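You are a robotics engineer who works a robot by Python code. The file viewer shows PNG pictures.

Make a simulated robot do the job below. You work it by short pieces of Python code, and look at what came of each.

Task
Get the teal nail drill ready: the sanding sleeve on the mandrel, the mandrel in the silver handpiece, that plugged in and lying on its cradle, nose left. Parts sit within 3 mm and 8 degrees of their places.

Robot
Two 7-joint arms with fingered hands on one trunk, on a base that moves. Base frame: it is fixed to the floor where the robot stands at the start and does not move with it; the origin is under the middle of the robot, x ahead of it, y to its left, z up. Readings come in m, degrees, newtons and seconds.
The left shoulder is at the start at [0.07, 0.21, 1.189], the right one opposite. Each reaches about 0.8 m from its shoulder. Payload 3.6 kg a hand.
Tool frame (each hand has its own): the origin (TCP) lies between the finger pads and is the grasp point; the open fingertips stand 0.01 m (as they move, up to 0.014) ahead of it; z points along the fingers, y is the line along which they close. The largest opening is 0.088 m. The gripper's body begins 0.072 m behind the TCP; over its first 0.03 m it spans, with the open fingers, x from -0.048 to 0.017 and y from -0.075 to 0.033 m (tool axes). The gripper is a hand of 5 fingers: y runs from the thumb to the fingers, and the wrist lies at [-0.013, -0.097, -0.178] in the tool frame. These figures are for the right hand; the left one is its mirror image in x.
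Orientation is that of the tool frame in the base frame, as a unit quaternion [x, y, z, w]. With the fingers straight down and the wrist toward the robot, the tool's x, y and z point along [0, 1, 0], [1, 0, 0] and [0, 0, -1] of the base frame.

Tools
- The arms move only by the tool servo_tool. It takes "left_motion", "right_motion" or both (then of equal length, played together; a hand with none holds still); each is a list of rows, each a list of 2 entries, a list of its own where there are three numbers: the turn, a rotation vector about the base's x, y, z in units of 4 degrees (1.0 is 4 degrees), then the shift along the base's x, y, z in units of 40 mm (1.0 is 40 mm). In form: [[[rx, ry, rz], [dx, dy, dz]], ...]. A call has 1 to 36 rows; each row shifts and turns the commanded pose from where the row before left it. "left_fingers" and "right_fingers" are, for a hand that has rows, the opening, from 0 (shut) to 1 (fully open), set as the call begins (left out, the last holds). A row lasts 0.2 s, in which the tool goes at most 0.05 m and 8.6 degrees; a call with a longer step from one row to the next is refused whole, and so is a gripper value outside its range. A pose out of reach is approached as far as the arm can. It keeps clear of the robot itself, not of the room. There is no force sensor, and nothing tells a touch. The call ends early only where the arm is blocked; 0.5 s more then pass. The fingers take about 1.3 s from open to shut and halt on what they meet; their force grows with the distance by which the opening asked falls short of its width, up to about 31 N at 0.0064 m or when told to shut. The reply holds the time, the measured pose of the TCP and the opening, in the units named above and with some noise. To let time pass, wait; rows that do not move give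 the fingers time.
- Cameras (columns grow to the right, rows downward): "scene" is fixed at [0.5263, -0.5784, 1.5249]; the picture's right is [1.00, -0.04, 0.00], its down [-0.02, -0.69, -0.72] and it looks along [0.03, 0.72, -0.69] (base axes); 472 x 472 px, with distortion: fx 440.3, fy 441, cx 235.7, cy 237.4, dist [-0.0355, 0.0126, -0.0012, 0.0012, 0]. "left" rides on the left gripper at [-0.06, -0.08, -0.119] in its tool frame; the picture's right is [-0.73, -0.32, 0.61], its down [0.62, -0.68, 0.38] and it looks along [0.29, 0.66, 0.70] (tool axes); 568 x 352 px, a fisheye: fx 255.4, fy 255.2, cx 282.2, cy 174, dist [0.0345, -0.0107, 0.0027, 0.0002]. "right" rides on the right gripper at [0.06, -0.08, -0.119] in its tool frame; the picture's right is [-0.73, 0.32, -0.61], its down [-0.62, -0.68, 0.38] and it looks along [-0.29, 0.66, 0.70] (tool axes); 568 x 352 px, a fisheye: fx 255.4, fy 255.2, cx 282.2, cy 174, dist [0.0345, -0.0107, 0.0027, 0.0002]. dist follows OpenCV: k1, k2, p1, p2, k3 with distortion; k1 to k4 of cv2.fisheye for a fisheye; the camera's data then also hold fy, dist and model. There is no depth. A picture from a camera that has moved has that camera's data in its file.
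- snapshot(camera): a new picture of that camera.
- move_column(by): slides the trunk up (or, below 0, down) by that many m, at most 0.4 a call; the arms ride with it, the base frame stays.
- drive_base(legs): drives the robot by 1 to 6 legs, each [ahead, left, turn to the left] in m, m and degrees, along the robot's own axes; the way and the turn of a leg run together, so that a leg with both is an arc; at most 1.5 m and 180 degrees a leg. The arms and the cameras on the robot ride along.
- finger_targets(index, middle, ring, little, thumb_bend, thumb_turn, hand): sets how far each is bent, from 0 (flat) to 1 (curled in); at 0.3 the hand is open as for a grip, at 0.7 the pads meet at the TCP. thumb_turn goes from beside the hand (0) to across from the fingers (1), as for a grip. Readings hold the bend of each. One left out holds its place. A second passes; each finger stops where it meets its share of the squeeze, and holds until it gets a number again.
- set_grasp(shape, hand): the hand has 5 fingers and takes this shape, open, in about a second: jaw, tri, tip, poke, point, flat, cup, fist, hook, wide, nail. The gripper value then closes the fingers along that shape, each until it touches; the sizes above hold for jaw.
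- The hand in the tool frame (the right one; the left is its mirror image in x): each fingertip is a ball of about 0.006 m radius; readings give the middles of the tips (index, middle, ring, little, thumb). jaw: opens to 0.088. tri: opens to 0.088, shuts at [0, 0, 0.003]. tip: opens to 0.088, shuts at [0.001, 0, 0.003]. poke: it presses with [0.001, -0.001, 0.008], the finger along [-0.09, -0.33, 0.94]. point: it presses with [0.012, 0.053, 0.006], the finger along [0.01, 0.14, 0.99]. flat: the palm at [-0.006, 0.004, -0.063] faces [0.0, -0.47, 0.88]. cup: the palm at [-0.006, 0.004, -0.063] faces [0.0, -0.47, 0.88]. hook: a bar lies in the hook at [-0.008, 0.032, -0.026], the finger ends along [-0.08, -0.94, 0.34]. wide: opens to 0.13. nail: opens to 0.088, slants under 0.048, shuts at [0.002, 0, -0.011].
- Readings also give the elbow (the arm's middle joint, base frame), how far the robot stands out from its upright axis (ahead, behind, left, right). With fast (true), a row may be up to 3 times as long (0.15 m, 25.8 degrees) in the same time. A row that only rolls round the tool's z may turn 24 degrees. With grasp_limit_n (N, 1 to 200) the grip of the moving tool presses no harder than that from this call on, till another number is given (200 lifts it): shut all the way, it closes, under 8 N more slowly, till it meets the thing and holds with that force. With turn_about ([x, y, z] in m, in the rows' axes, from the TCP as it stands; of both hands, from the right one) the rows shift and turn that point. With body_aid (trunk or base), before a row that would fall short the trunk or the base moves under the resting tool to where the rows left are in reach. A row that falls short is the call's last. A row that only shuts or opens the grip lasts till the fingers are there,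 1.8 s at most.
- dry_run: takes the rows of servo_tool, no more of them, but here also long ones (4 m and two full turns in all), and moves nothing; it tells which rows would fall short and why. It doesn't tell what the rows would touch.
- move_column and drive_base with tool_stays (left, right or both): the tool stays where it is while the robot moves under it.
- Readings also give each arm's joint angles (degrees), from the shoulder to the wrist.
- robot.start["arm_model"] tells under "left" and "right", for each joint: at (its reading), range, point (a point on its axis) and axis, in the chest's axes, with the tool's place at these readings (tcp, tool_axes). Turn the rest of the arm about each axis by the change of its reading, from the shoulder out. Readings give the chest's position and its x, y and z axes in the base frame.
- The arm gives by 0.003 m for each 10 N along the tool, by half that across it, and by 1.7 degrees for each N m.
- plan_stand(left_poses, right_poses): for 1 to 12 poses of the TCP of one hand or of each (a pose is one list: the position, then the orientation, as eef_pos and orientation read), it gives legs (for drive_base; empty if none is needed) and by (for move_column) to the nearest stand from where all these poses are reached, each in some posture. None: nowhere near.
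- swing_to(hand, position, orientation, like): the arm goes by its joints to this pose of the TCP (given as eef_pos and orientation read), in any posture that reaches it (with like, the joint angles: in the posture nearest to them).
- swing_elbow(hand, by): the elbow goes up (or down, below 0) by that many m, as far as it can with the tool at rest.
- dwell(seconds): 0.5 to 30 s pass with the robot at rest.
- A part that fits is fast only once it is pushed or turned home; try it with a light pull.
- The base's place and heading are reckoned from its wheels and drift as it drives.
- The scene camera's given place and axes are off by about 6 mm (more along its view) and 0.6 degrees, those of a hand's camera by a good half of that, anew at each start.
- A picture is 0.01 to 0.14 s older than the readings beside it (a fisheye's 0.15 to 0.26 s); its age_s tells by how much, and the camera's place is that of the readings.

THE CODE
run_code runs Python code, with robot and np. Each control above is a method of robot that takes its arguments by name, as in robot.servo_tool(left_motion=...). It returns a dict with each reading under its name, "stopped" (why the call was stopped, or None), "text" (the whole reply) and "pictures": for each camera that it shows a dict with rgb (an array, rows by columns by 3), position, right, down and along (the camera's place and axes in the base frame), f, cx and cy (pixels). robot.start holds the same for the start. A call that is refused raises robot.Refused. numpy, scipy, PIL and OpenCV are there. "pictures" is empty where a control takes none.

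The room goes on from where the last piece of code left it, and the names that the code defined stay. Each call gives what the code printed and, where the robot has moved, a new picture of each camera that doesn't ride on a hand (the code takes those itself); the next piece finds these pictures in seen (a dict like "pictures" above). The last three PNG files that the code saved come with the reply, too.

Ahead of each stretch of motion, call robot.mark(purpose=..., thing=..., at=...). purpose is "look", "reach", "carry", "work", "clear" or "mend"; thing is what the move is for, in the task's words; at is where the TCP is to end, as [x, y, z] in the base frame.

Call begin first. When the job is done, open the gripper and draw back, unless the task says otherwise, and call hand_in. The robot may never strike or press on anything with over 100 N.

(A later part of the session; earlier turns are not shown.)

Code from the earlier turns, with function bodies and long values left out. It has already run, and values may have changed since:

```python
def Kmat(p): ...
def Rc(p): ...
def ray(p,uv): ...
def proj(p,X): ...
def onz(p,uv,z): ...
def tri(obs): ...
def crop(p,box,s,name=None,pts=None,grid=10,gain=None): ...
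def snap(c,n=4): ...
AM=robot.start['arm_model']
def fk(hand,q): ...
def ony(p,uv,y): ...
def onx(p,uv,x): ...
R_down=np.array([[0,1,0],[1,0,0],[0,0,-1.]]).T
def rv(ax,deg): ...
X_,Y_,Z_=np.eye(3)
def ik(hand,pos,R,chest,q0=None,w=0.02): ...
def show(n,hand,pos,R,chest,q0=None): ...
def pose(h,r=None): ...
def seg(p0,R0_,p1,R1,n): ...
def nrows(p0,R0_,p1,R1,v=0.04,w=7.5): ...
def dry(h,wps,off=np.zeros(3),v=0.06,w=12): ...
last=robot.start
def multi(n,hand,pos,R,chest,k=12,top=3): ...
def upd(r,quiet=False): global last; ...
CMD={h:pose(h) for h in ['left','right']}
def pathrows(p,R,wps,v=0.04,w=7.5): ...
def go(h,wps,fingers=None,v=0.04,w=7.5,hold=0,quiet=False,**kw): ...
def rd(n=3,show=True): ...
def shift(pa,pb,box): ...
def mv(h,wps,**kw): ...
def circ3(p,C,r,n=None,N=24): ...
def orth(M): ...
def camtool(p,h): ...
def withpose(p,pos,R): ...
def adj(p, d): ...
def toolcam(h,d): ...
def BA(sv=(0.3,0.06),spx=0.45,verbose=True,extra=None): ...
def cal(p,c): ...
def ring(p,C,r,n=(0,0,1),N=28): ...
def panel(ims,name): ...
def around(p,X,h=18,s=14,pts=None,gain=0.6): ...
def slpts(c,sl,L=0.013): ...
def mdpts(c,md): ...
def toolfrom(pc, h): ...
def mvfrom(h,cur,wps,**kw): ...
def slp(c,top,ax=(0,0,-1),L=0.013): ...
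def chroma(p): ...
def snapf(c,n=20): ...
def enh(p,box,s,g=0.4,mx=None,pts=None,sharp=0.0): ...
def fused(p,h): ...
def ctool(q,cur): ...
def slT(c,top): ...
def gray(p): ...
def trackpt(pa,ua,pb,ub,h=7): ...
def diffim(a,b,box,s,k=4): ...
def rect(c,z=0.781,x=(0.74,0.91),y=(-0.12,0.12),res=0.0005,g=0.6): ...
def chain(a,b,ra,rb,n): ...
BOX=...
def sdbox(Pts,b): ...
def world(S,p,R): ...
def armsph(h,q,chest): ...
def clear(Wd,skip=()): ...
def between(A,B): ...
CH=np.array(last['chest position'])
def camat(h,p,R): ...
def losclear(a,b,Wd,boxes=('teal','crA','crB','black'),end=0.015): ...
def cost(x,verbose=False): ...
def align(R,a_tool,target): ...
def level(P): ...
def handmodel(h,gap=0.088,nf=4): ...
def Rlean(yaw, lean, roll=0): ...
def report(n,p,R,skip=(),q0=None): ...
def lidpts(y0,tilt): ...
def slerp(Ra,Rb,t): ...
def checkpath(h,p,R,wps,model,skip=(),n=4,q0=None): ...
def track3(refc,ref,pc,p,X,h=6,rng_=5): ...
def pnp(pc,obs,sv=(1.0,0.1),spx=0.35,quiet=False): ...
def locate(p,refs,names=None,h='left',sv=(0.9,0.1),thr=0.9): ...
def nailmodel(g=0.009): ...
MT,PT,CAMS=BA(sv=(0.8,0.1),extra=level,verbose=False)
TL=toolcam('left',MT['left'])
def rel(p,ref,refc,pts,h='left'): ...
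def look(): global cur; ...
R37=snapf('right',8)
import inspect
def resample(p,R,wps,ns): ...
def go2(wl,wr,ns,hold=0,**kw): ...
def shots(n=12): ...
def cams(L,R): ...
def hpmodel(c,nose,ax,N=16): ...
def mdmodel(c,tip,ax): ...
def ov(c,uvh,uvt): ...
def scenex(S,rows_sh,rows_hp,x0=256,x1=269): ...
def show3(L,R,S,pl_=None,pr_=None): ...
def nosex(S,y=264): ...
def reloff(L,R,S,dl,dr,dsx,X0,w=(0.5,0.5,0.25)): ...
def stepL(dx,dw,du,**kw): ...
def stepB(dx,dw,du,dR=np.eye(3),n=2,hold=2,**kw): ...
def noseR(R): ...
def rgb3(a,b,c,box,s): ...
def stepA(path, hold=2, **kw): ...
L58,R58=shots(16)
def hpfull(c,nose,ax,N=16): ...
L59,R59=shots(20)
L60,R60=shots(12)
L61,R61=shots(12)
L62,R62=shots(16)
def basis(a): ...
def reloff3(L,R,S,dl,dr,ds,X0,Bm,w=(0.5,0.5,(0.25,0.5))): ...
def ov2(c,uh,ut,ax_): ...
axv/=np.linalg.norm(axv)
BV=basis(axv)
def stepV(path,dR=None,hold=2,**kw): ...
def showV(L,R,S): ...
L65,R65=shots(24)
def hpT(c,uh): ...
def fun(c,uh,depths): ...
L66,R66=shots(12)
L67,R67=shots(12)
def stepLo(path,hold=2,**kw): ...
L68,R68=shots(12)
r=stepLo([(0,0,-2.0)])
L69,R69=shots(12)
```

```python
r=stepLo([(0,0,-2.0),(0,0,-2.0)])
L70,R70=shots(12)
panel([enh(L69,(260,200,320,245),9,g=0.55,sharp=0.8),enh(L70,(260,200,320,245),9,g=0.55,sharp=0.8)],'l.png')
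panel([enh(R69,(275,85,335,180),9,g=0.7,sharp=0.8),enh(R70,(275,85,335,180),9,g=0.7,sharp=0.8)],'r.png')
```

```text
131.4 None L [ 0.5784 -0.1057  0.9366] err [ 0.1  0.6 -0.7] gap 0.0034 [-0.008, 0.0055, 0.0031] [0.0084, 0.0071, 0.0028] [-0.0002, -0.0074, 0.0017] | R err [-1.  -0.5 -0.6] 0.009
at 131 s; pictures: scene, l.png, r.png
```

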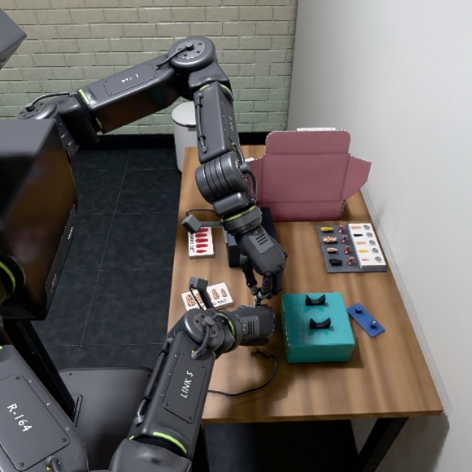

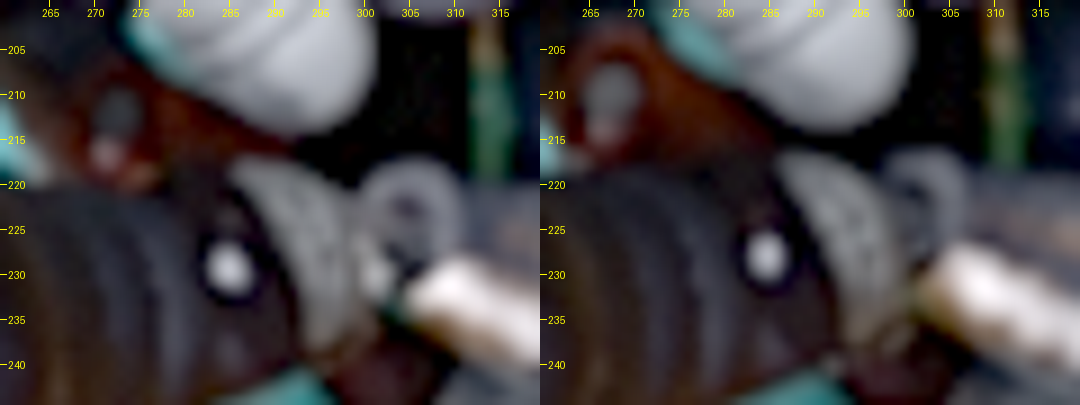

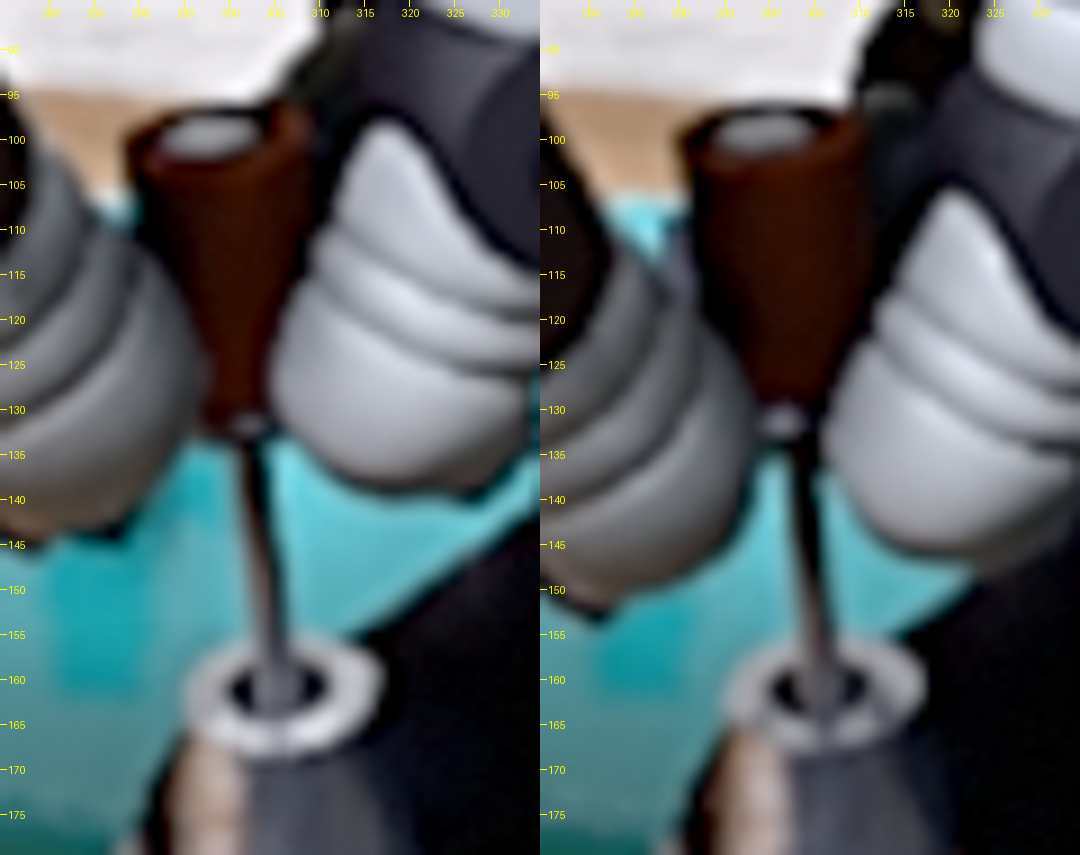

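```python
r=stepLo([(0,0,0),(0,0,0),(0,0,0),(0,0,6),(0,0,9),(0,0,8)],hold=1,left_fingers=0.14)
L71,R71=shots(12)
r=stepLo([(0,0,0)]*4,hold=1,left_fingers=0.008)
L72,R72=shots(12);S72=snapf('scene',12)
panel([enh(L71,(262,195,332,245),8,g=0.55,sharp=0.8),enh(L72,(262,195,332,245),8,g=0.55,sharp=0.8)],'l.png')
panel([enh(R71,(265,50,335,180),8,g=0.7,sharp=0.8),enh(R72,(265,50,335,180),8,g=0.7,sharp=0.8)],'r.png')
```

```text
133.7 None L [ 0.5783 -0.1044  0.959 ] err [-1.  -0.4 -1.1] gap 0.0107 [-0.0084, 0.0125, 0.0036] [0.0075, 0.0122, 0.0029] [0.0004, -0.0122, 0.0026] | R err [-1.  -0.4 -0.8] 0.009
135.1 None L [ 0.5782 -0.1044  0.9589] err [-1.1 -0.4 -1.2] gap 0.0 [-0.0069, 0.0023, 0.003] [0.0074, 0.0025, 0.0031] [0.0001, -0.004, 0.0029] | R err [-1.  -0.4 -0.8] 0.009
at 141 s; pictures: scene, l.png, r.png
```

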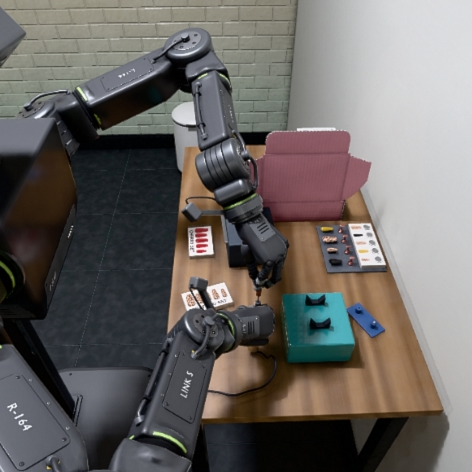

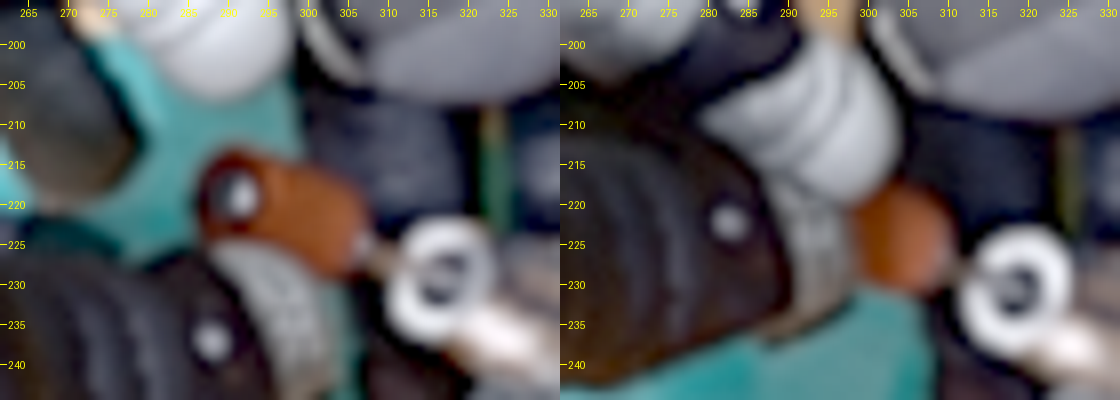

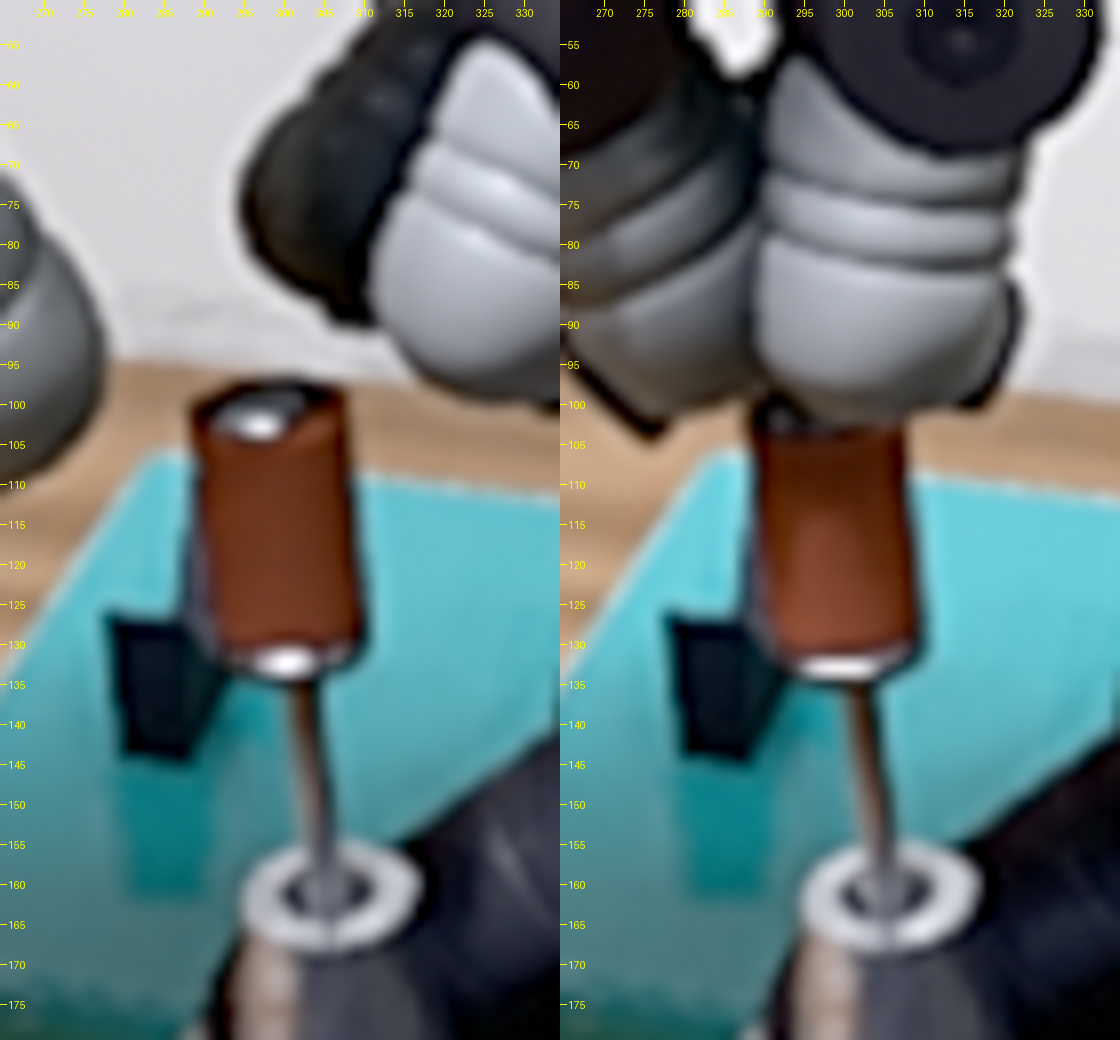

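```python
cL,cR=cams(L71,R71);pL,RLm=toolfrom(cL,'left')
nose,e=tri([(cL,(316.6,229)),(cR,(305.8,161.3))]);top,e2=tri([(cL,(290.2,218.7)),(cR,(298,100.7))])
print(e,e2,BV@(top-nose)*1000,'top in L tool',RLm.T@(top-pL))
# the same from the left camera alone, with the known height over the nose
o,d=ray(TL,(290.2,218.7));print([ (o+d*(z-o[2])/d[2]).round(4) for z in(0.010,0.011,0.012,0.013)])
L73,R73=shots(12)
panel([enh(L73,(262,195,332,245),8,g=0.55,sharp=0.8),enh(R73,(255,50,335,180),7,g=0.7,sharp=0.8)],'r.png')
enh(S72,(240,270,275,310),16,g=0.6,sharp=0.8).save('s.png')
```

```text
[[0.6, 0.9], [1.1, -1.1]] [[0.4, 0.7], [0.9, -0.8]] [ 0.367  -0.0073 32.5391] top in L tool [0.0029 0.0059 0.0148]
[array([0.0006, 0.0032, 0.01  ]), array([0.0011, 0.0039, 0.011 ]), array([0.0016, 0.0046, 0.012 ]), array([0.002 , 0.0053, 0.013 ])]
at 146 s; pictures: r.png, s.png
```

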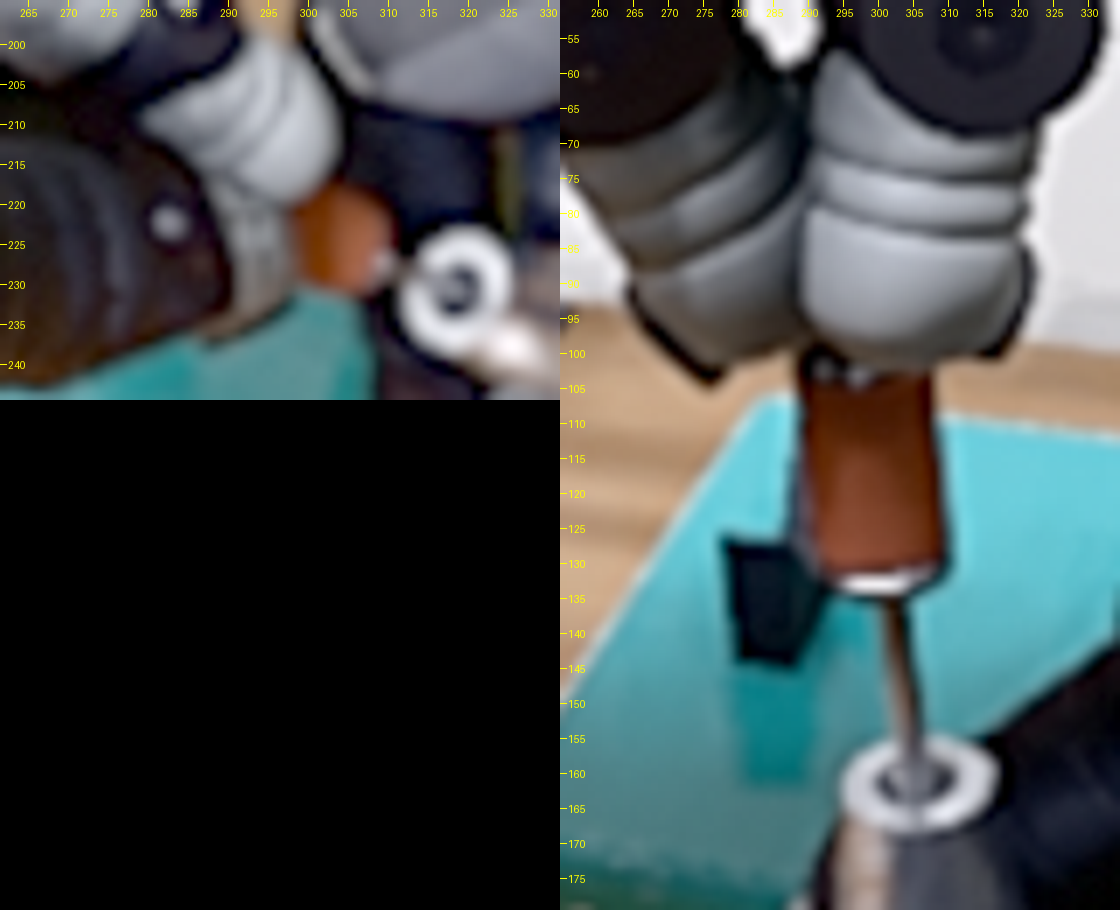

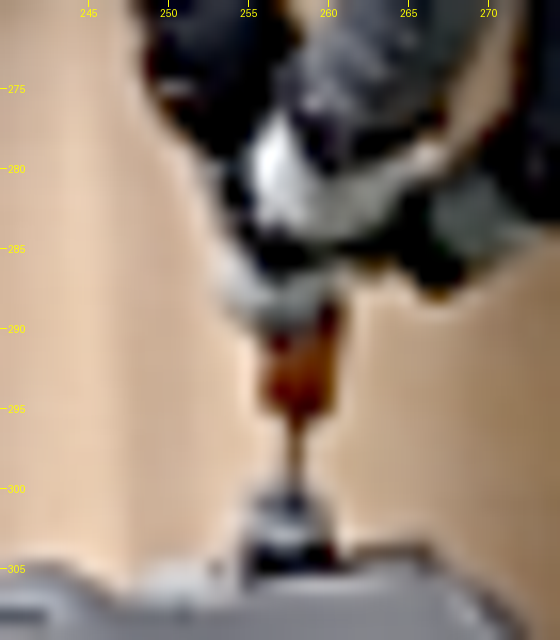

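```python
r=stepLo([(0,0,-3.0),(0,0,-2.5),(0,0,-2.0)],hold=2)
L74,R74=shots(6)
panel([enh(R73,(255,60,335,180),7,g=0.7,sharp=0.8),enh(R74,(255,60,335,180),7,g=0.7,sharp=0.8)],'r.png')
panel([enh(L73,(262,195,332,245),8,g=0.55,sharp=0.8),enh(L74,(262,195,332,245),8,g=0.55,sharp=0.8)],'l.png')
```

```text
149.3 None L [ 0.5781 -0.1043  0.9538] err [-0.9  0.5  1.1] gap 0.0 [-0.0069, 0.0023, 0.003] [0.0073, 0.0021, 0.0024] [0.0001, -0.004, 0.0029] | R err [-1.3 -0.4 -1. ] 0.0089
at 149 s; pictures: scene, r.png, l.png
```

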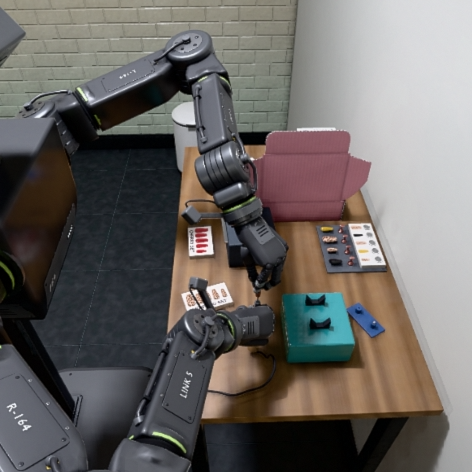

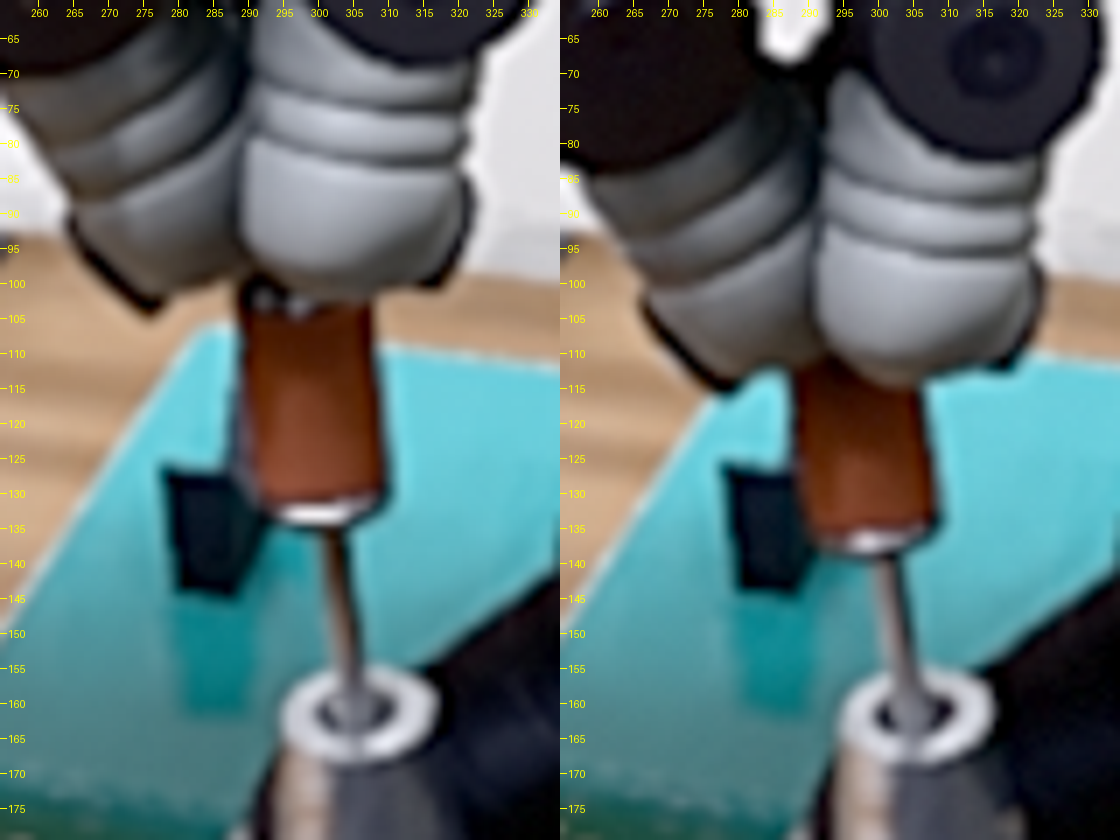

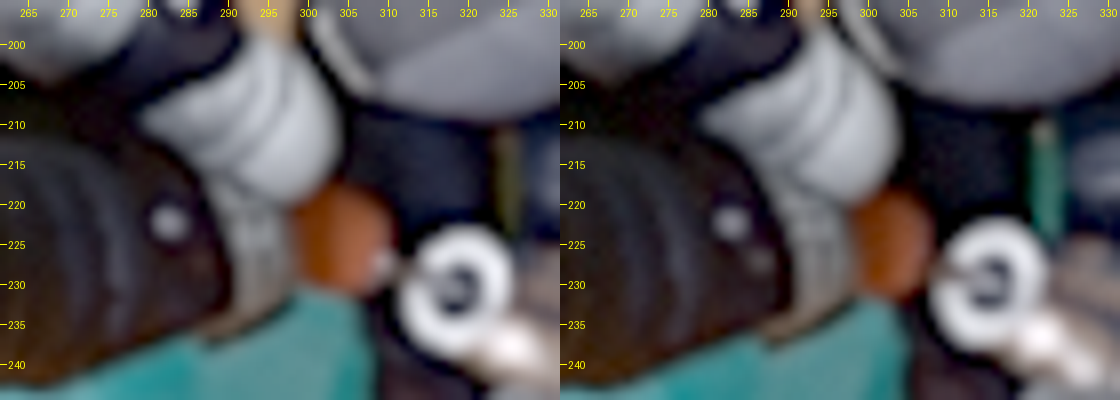

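```python
r=stepLo([(-0.2,-0.9,-1.5),(0,0,-2.5)],hold=2)
L75,R75=shots(6)
panel([enh(R74,(255,60,335,180),7,g=0.7,sharp=0.8),enh(R75,(255,60,335,180),7,g=0.7,sharp=0.8)],'r.png')
panel([enh(L74,(262,195,332,245),8,g=0.55,sharp=0.8),enh(L75,(262,195,332,245),8,g=0.55,sharp=0.8)],'l.png')
```

```text
150.2 None L [ 0.5789 -0.1048  0.9498] err [0.3 1.3 1. ] gap 0.0 [-0.0072, 0.0008, 0.0023] [0.0073, 0.0021, 0.0024] [-0.0002, -0.0036, 0.0018] | R err [-1.2 -0.4 -0.9] 0.0089
at 150 s; pictures: scene, r.png, l.png
```

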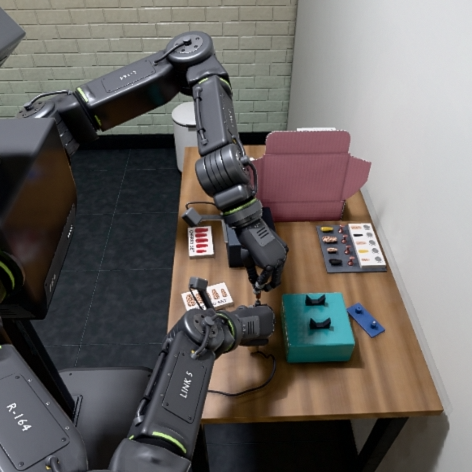

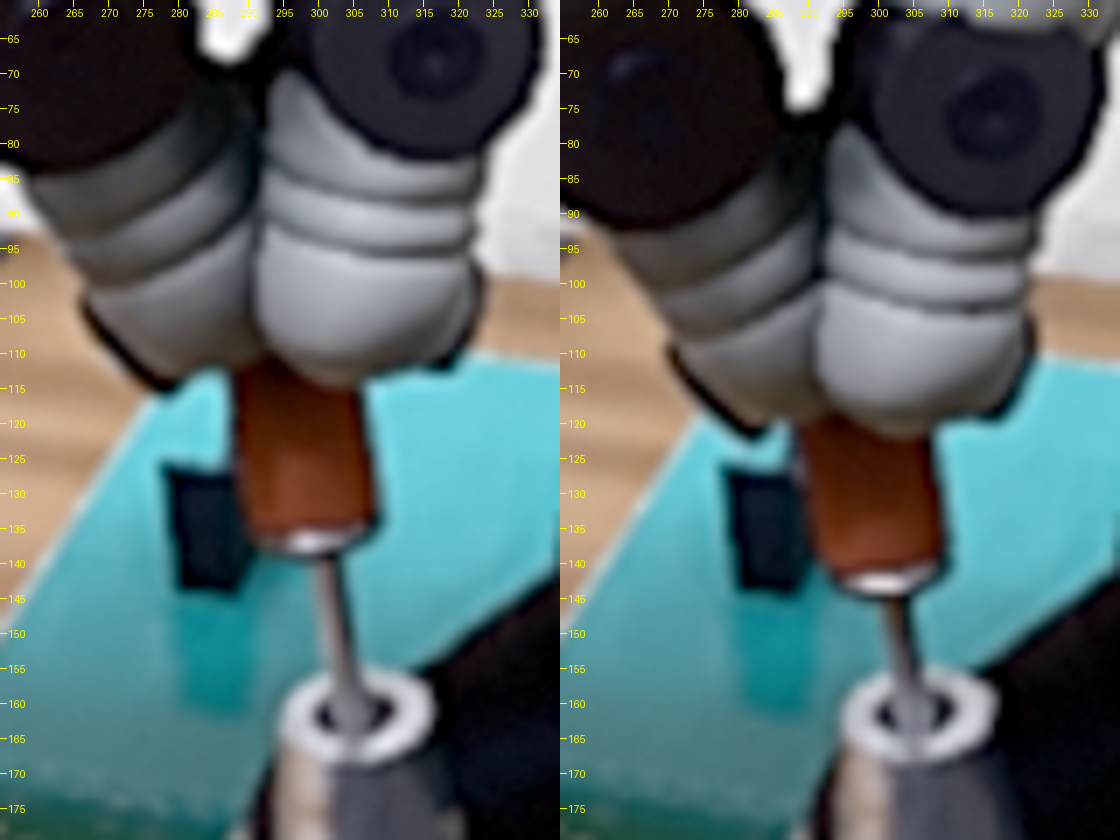

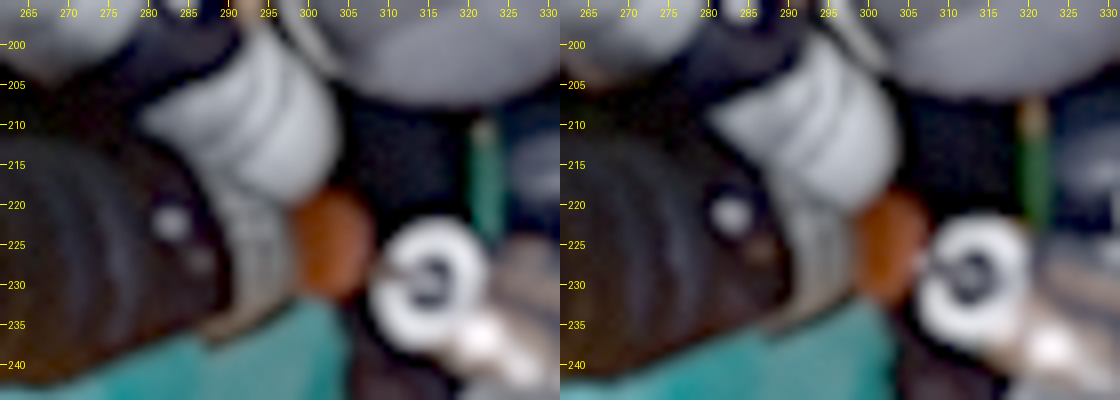

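```python
r=stepLo([(0,-0.3,-2.0),(0,0,-2.0)],hold=2)
L76,R76=shots(6)
panel([enh(R75,(255,70,335,190),7,g=0.7,sharp=0.8),enh(R76,(255,70,335,190),7,g=0.7,sharp=0.8)],'r.png')
panel([enh(L75,(262,195,332,245),8,g=0.55,sharp=0.8),enh(L76,(262,195,332,245),8,g=0.55,sharp=0.8)],'l.png')
```

```text
151.1 None L [ 0.5766 -0.1071  0.9463] err [-1.8 -0.4  1.4] gap 0.0 [-0.0072, 0.0008, 0.0023] [0.0073, 0.0021, 0.0024] [-0.0002, -0.0036, 0.0018] | R err [-0.9  0.6 -0.5] 0.0088
at 151 s; pictures: scene, r.png, l.png
```

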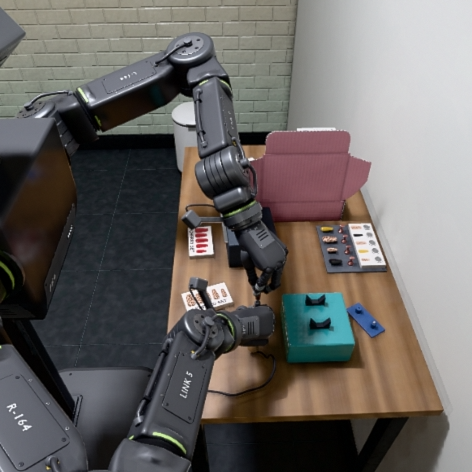

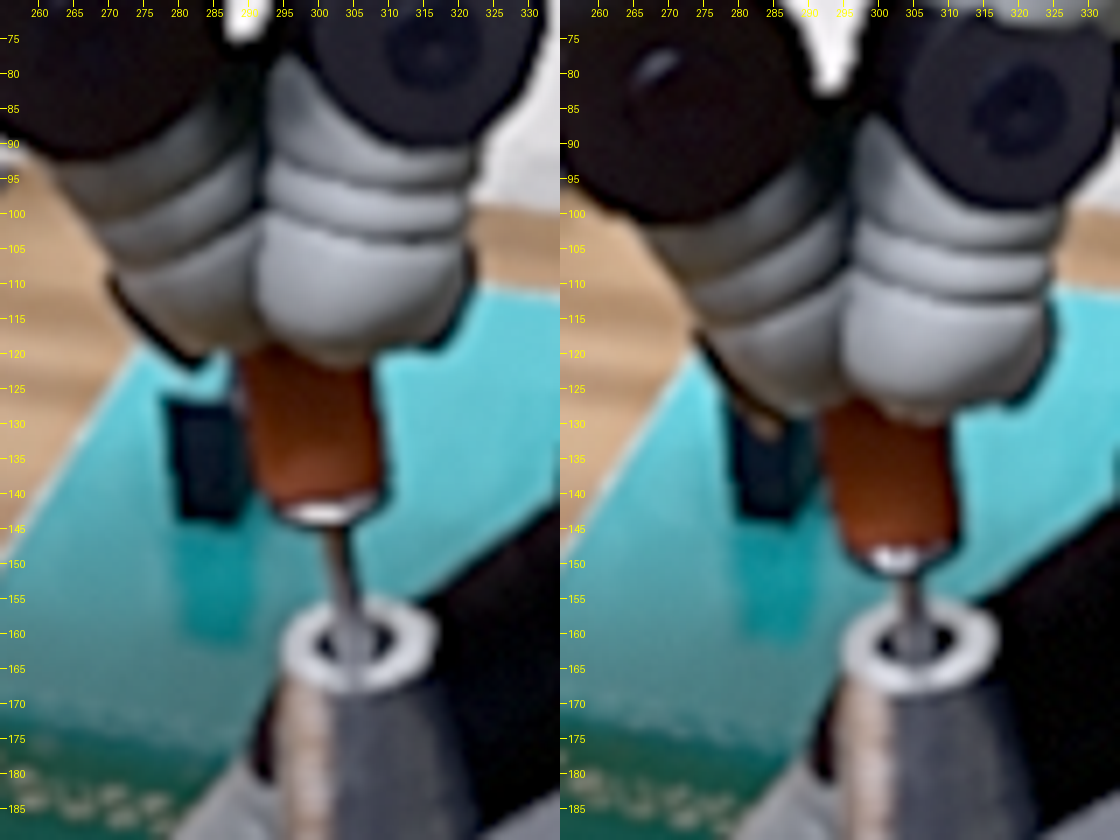

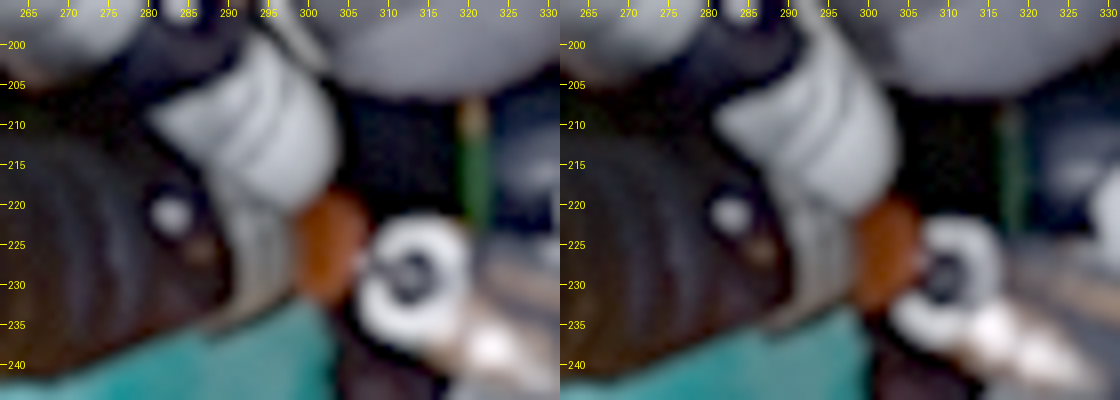

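```python
r=stepLo([(0,0,-2.0),(0,0,-2.0)],hold=2)
L77,R77=shots(6)
panel([enh(R76,(255,70,335,190),7,g=0.7,sharp=0.8),enh(R77,(255,70,335,190),7,g=0.7,sharp=0.8)],'r.png')
```

```text
152.2 None L [ 0.5763 -0.1065  0.9463] err [-1.9  0.6  5.4] gap 0.0 [-0.0065, 0.0, 0.0036] [0.007, 0.0006, 0.0009] [-0.0002, -0.0036, 0.0018] | R err [-1.   0.5 -0.9] 0.0088
at 152 s; pictures: scene, r.png
```

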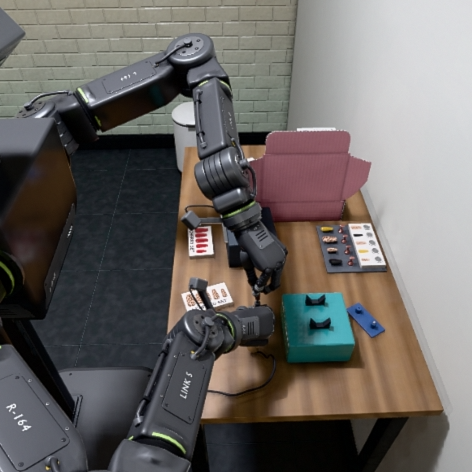

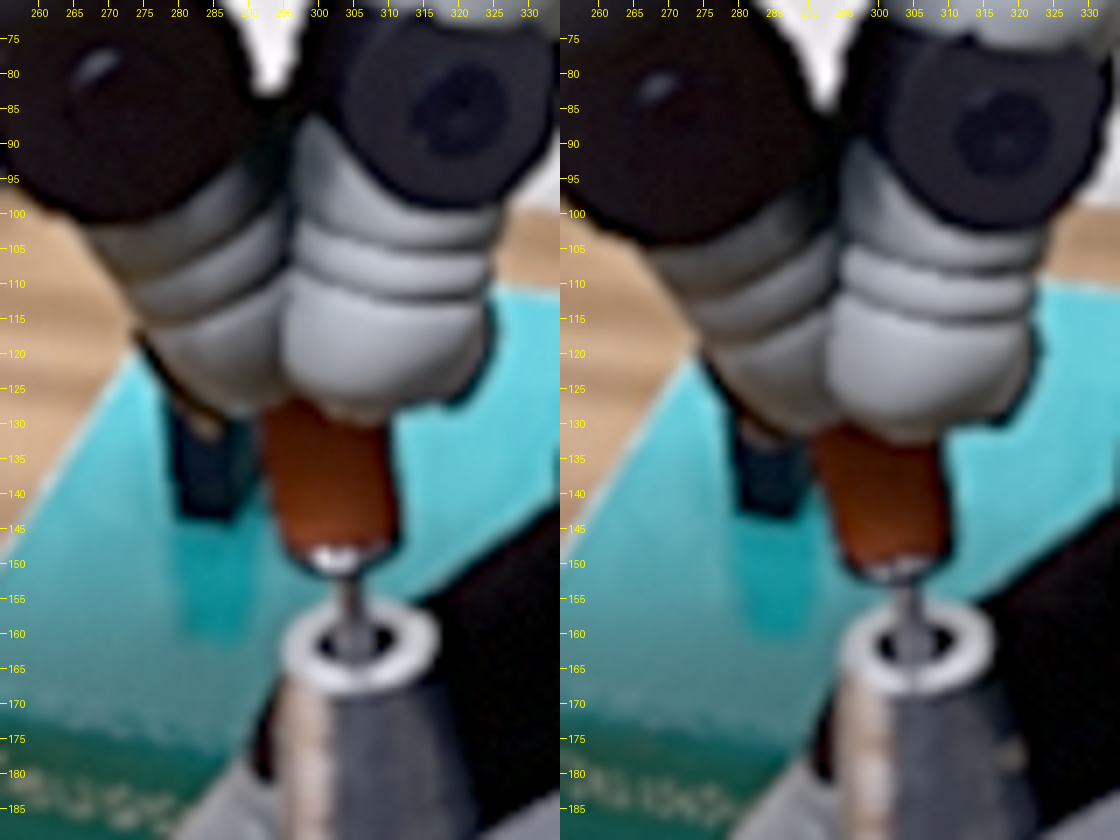

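```python
r=stepLo([(0,0,4.0),(0,0,3.5)],hold=2)
L78,R78=shots(12);S78=snapf('scene',12)
cL,cR=cams(L78,R78)
panel([enh(R77,(275,105,335,180),9,g=0.7,sharp=0.8),enh(R78,(275,105,335,180),9,g=0.7,sharp=0.8,pts=np.vstack([ring(cR,nose+s*axv,0.0039,axv,12) for s in(0.008,)]+[ring(cR,nose,0.005,axv,12)])+(np.array((305.6,161.3))-proj(cR,nose)))],'r.png')
panel([enh(L77,(262,195,332,245),8,g=0.55,sharp=0.8),enh(L78,(262,195,332,245),8,g=0.55,sharp=0.8)],'l.png')
enh(S78,(240,275,275,315),16,g=0.6,sharp=0.8).save('s.png')
```

```text
153.1 None L [ 0.5769 -0.1066  0.947 ] err [-1.7 -0.2 -1.3] gap 0.0 [-0.0065, 0.0, 0.0036] [0.0073, 0.0023, 0.0022] [-0.0003, -0.0031, 0.0021] | R err [0.3 0.9 1.2] 0.0088
at 153 s; pictures: scene, r.png, l.png, s.png
```

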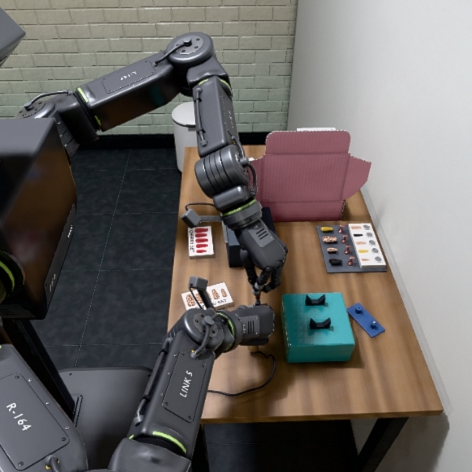

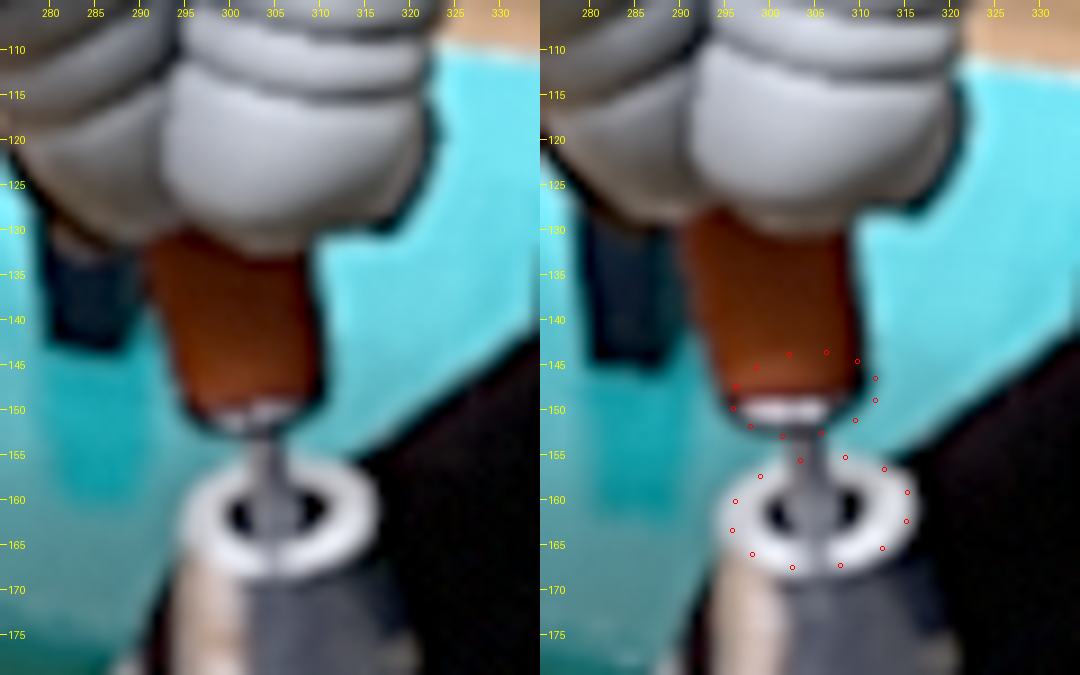

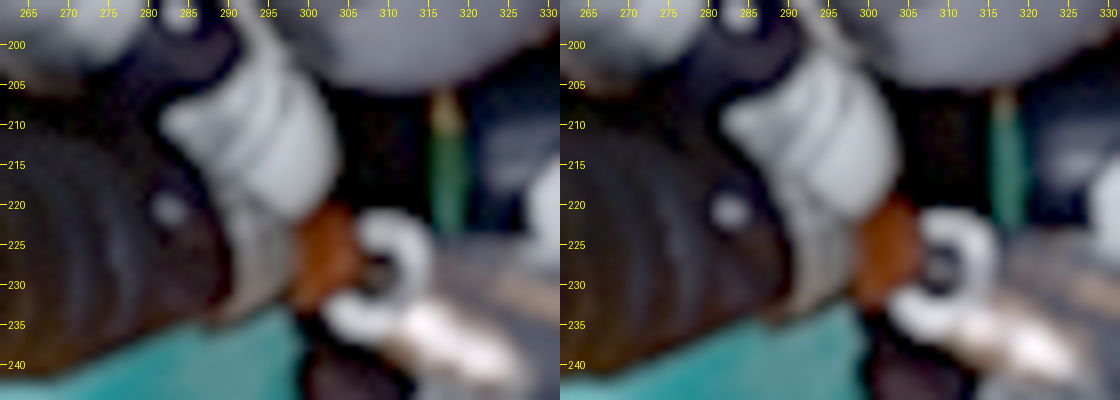

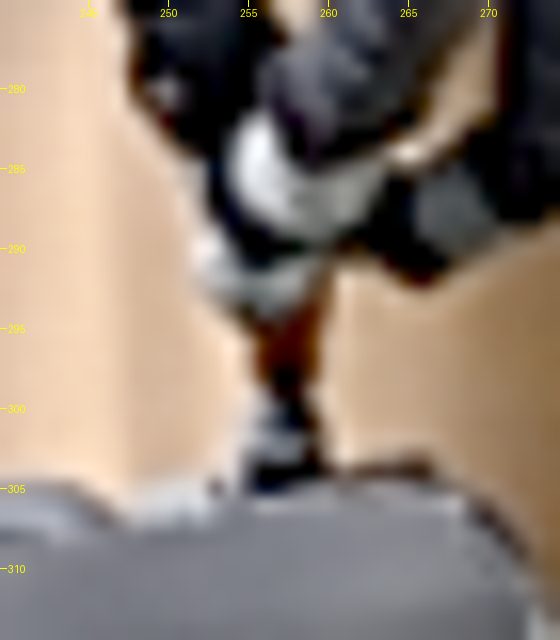

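```python
r=stepLo([(0.8,-0.8,0.0),(0,0,-2.5),(0,0,-2.5)],hold=2)
L79,R79=shots(8)
panel([enh(R78,(275,105,335,180),9,g=0.7,sharp=0.8),enh(R79,(275,105,335,180),9,g=0.7,sharp=0.8)],'r.png')
```

```text
154.2 None L [ 0.5796 -0.107   0.9459] err [0.4 0.7 2.5] gap 0.0 [-0.0065, 0.0, 0.0036] [0.0071, 0.0009, 0.0022] [-0.0005, -0.004, 0.0019] | R err [-0.6 -0.1 -1.1] 0.0089
at 154 s; pictures: scene, r.png
```

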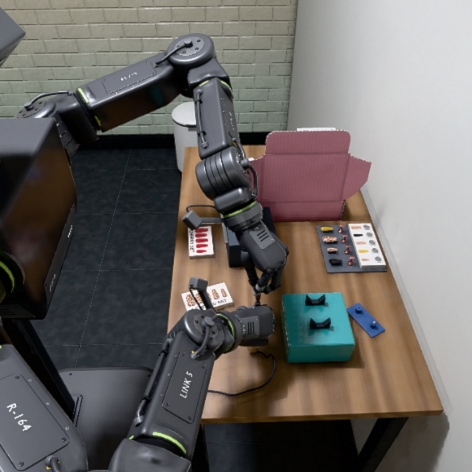

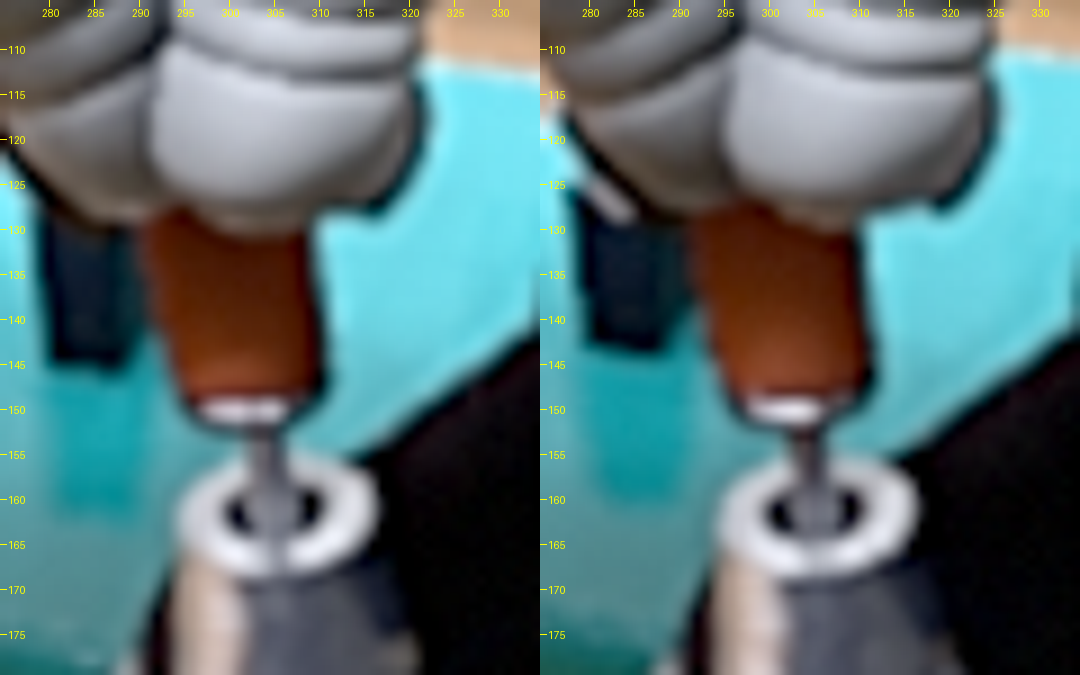

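```python
pR,RRm=toolfrom(cams(L79,R79)[1],'right')
noseH=np.array([0.0215,0.008,-0.0463]);axH=RRm.T@axv;tailH=noseH-0.131*axH
print(axH,tailH)
def laypose(T,psi,beta,spin=0):
    a=rv(Z_,psi)@np.array([0,np.cos(np.radians(beta)),np.sin(np.radians(beta))])
    R0=align(rv(Z_,psi)@R_down,axH,a);R0=rv(a,spin)@R0
    return np.array(T)-R0@tailH,R0,a
HM=handmodel('right',0.0,2)
for T,psi in[((0.575,-0.065,0.791),0),((0.60,-0.06,0.791),15),((0.61,-0.06,0.791),25),((0.60,-0.17,0.791),60)]:
    for beta in(17,25):
        p,R,a=laypose(T,psi,beta)
        best=None
        for q0 in[last['right_joint angles'],[105,11,-122,118,52,-72,119],[60,20,-70,110,60,-60,60],[120,-10,-140,100,60,-70,120]]:
            q,e,an,mg,el=ik('right',p,R,CH,q0)
            if e<0.001 and an<0.5 and (best is None or mg>best[1]): best=(q,mg,el)
        c=clear(world(HM,p,R),('hp',));k=sorted(c,key=c.get)[:3]
        print(T,psi,beta,p.round(3),None if best is None else (np.round(best[0]).astype(int),round(best[1]),best[2].round(2)),{x:round(c[x]*1000) for x in k},(np.array(T)+0.153*a).round(3))
print(AM['right']['range']);print(BOX)
```

```text
[ 0.7752  0.0442 -0.6301] [-0.0801  0.0022  0.0362]
(0.575, -0.065, 0.791) 0 17 [0.569 0.023 0.794] (array([ 105,  -19, -129,   92,   71,  -76,  106]), 4, array([ 0.47, -0.15,  1.16])) {'table': 4, 'leo': 12, 'black': 30} [0.575 0.081 0.836]
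(0.575, -0.065, 0.791) 0 25 [0.569 0.021 0.807] (array([ 107,  -13, -127,   98,   67,  -72,  113]), 9, array([ 0.48, -0.18,  1.17])) {'table': 17, 'leo': 19, 'teal': 43} [0.575 0.074 0.856]
(0.6, -0.06, 0.791) 15 17 [0.571 0.023 0.794] (array([ 103,  -12, -127,   99,   59,  -73,   99]), 8, array([ 0.48, -0.18,  1.15])) {'table': 4, 'leo': 14, 'black': 31} [0.562 0.081 0.836]
(0.6, -0.06, 0.791) 15 25 [0.572 0.022 0.807] (array([ 103,   -6, -125,  104,   55,  -69,  102]), 12, array([ 0.49, -0.21,  1.16])) {'table': 17, 'leo': 21, 'black': 41} [0.564 0.074 0.856]
(0.61, -0.06, 0.791) 25 17 [0.567 0.017 0.794] (array([ 102,   -7, -126,  104,   50,  -71,   94]), 10, array([ 0.49, -0.21,  1.15])) {'table': 4, 'leo': 11, 'black': 35} [0.548 0.073 0.836]
(0.61, -0.06, 0.791) 25 25 [0.568 0.016 0.807] (array([ 101,    0, -123,  108,   47,  -67,   94]), 14, array([ 0.5 , -0.24,  1.14])) {'table': 17, 'leo': 19, 'teal': 40} [0.551 0.066 0.856]
(0.6, -0.17, 0.791) 60 17 [ 0.521 -0.132  0.794] (array([ 64,  50, -95, 135,  23, -61,  29]), 9, array([ 0.39, -0.48,  1.  ])) {'table': 4, 'teal': 76, 'leo': 79} [ 0.473 -0.097  0.836]
(0.6, -0.17, 0.791) 60 25 [ 0.522 -0.132  0.807] (array([ 67,  52, -92, 134,  37, -56,  26]), 10, array([ 0.39, -0.49,  1.02])) {'table': 17, 'teal': 70, 'leo': 85} [ 0.48  -0.101  0.856]
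[[-66.0, 170.0], [-23.0, 147.0], [-147.0, 147.0], [2.0, 144.0], [-164.0, 164.0], [-81.0, 81.0], [-172.0, 172.0]]
{'table': ((0.408, -0.251, 0.74), (0.897, 0.61, 0.7798)), 'wall': ((0.905, -1, 0), (1, 1, 2)), 'teal': ((0.633, -0.15, 0.7798), (0.752, -0.032, 0.842)), 'crA': ((0.676, -0.064, 0.84), (0.712, -0.054, 0.864)), 'crB': ((0.676, -0.118, 0.84), (0.712, -0.108, 0.864)), 'black': ((0.52, 0.1, 0.7798), (0.645, 0.225, 0.852)), 'card': ((0.755, 0.072, 0.7798), (0.89, 0.24, 0.798)), 'pink': ((0.6, 0.245, 0.7798), (0.89, 0.42, 0.9)), 'mandrel': ((0.788, -0.045, 0.7798), (0.802, -0.033, 0.823)), 'pin': ((0.81, -0.083, 0.7798), (0.82, -0.073, 0.803)), 'hp': ((0.556, -0.1, 0.7798), (0.578, 0.036, 0.802)), 'leo': ((0.43, -0.012, 0.78), (0.542, 0.055, 0.79)), 'lid': ((0.615, 0.262, 0.9), (0.89, 0.33, 1.03)), 'wing': ((0.555, 0.258, 0.87), (0.62, 0.31, 0.95))}
at 154 s; pictures: none, as the robot has not moved
```

```python
cL59,cR59=cams(L59,R59);cL58,cR58=cams(L58,R58);cL60,cR60=cams(L60,R60)
panel([enh(L58,(325,310,375,352),11,g=0.8,sharp=0.8),enh(R62,(255,300,315,352),9,g=0.8,sharp=0.8)],'l.png')
enh(R37,(100,235,180,320),11,g=0.8,sharp=0.8).save('r.png')
crop(L61,(300,200,568,352),4,'s.png',gain=0.7)
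sock=PT['socket'];print(sock,[k for k in PT])
for lean in(-30,-40,-50):
    R=Rlean(-90,lean)
    for nm,c in[('pick',np.array([0.513,-0.106,0.7865])),('home',np.array([0.632-0.015,sock[1],sock[2]]))]:
        p=c-R@np.array([-0.002,0,-0.0115])
        q,e,a,mg,el=ik('left',p,R,CH,[90,40,-90,120,60,-50,20])
        M=nailmodel('left',0.012) if 'h' in inspect.signature(nailmodel).parameters else nailmodel(0.012)
        cc=clear(np.vstack([world(M,p,R),armsph('left',q,CH)]),('hp',));k=sorted(cc,key=cc.get)[:3]
        print(lean,nm,p.round(3),np.round(q).astype(int),round(mg),round(e,4),el.round(2),{x:round(cc[x]*1000) for x in k})
```

```text
[ 0.632  -0.1197  0.8102] ['mand_top', 'mand_fl', 'sleeve_top', 'pl_a', 'pl_b', 'pl_c', 'pl_d', 'A_far_my', 'A_near_my', 'A_near_base_py', 'B_far_my', 'B_near_my', 'B_near_base_py', 'B_far_base_py', 'B_fl_far_my', 'B_fl_near_my', 'B_fl_far_py', 'B_fl_near_py', 'A_far_py', 'A_near_py', 'A_near_base_my', 'B_far_py', 'B_near_py', 'B_near_base_my', 'socket', 'A_far_base_py', 'A_fl_far_py', 'A_fl_far_my', 'A_fl_near_py', 'm2_top', 'm2_fl', 'boss_top', 's3_top']
-30 pick [ 0.52  -0.106  0.778] [ 58  30 -92 122  26 -54   3] 22 0.0 [0.43 0.28 0.95] {'table': -1, 'leo': 46, 'wing': 72}
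-30 home [ 0.624 -0.12   0.801] [ 64  24 -86 103  45 -47 -14] 34 0.0 [0.46 0.26 0.98] {'teal': -6, 'table': 23, 'crB': 32}
-40 pick [ 0.522 -0.106  0.779] [ 46  30 -85 125  12 -58  -4] 19 0.0 [0.4  0.28 0.91] {'table': 0, 'leo': 35, 'black': 82}
-40 home [ 0.626 -0.12   0.803] [ 58  25 -83 107  29 -48 -13] 33 0.0 [0.44 0.26 0.95] {'teal': -2, 'table': 23, 'crB': 39}
-50 pick [ 0.523 -0.106  0.781] [ 37  30 -81 125  -3 -58 -10] 19 0.0 [0.37 0.28 0.88] {'table': -1, 'leo': 26, 'black': 96}
-50 home [ 0.627 -0.12   0.804] [ 48  25 -76 109  14 -49 -17] 32 0.0 [0.41 0.26 0.91] {'teal': 3, 'table': 23, 'leo': 26}
at 154 s; pictures: l.png, r.png, s.png
```

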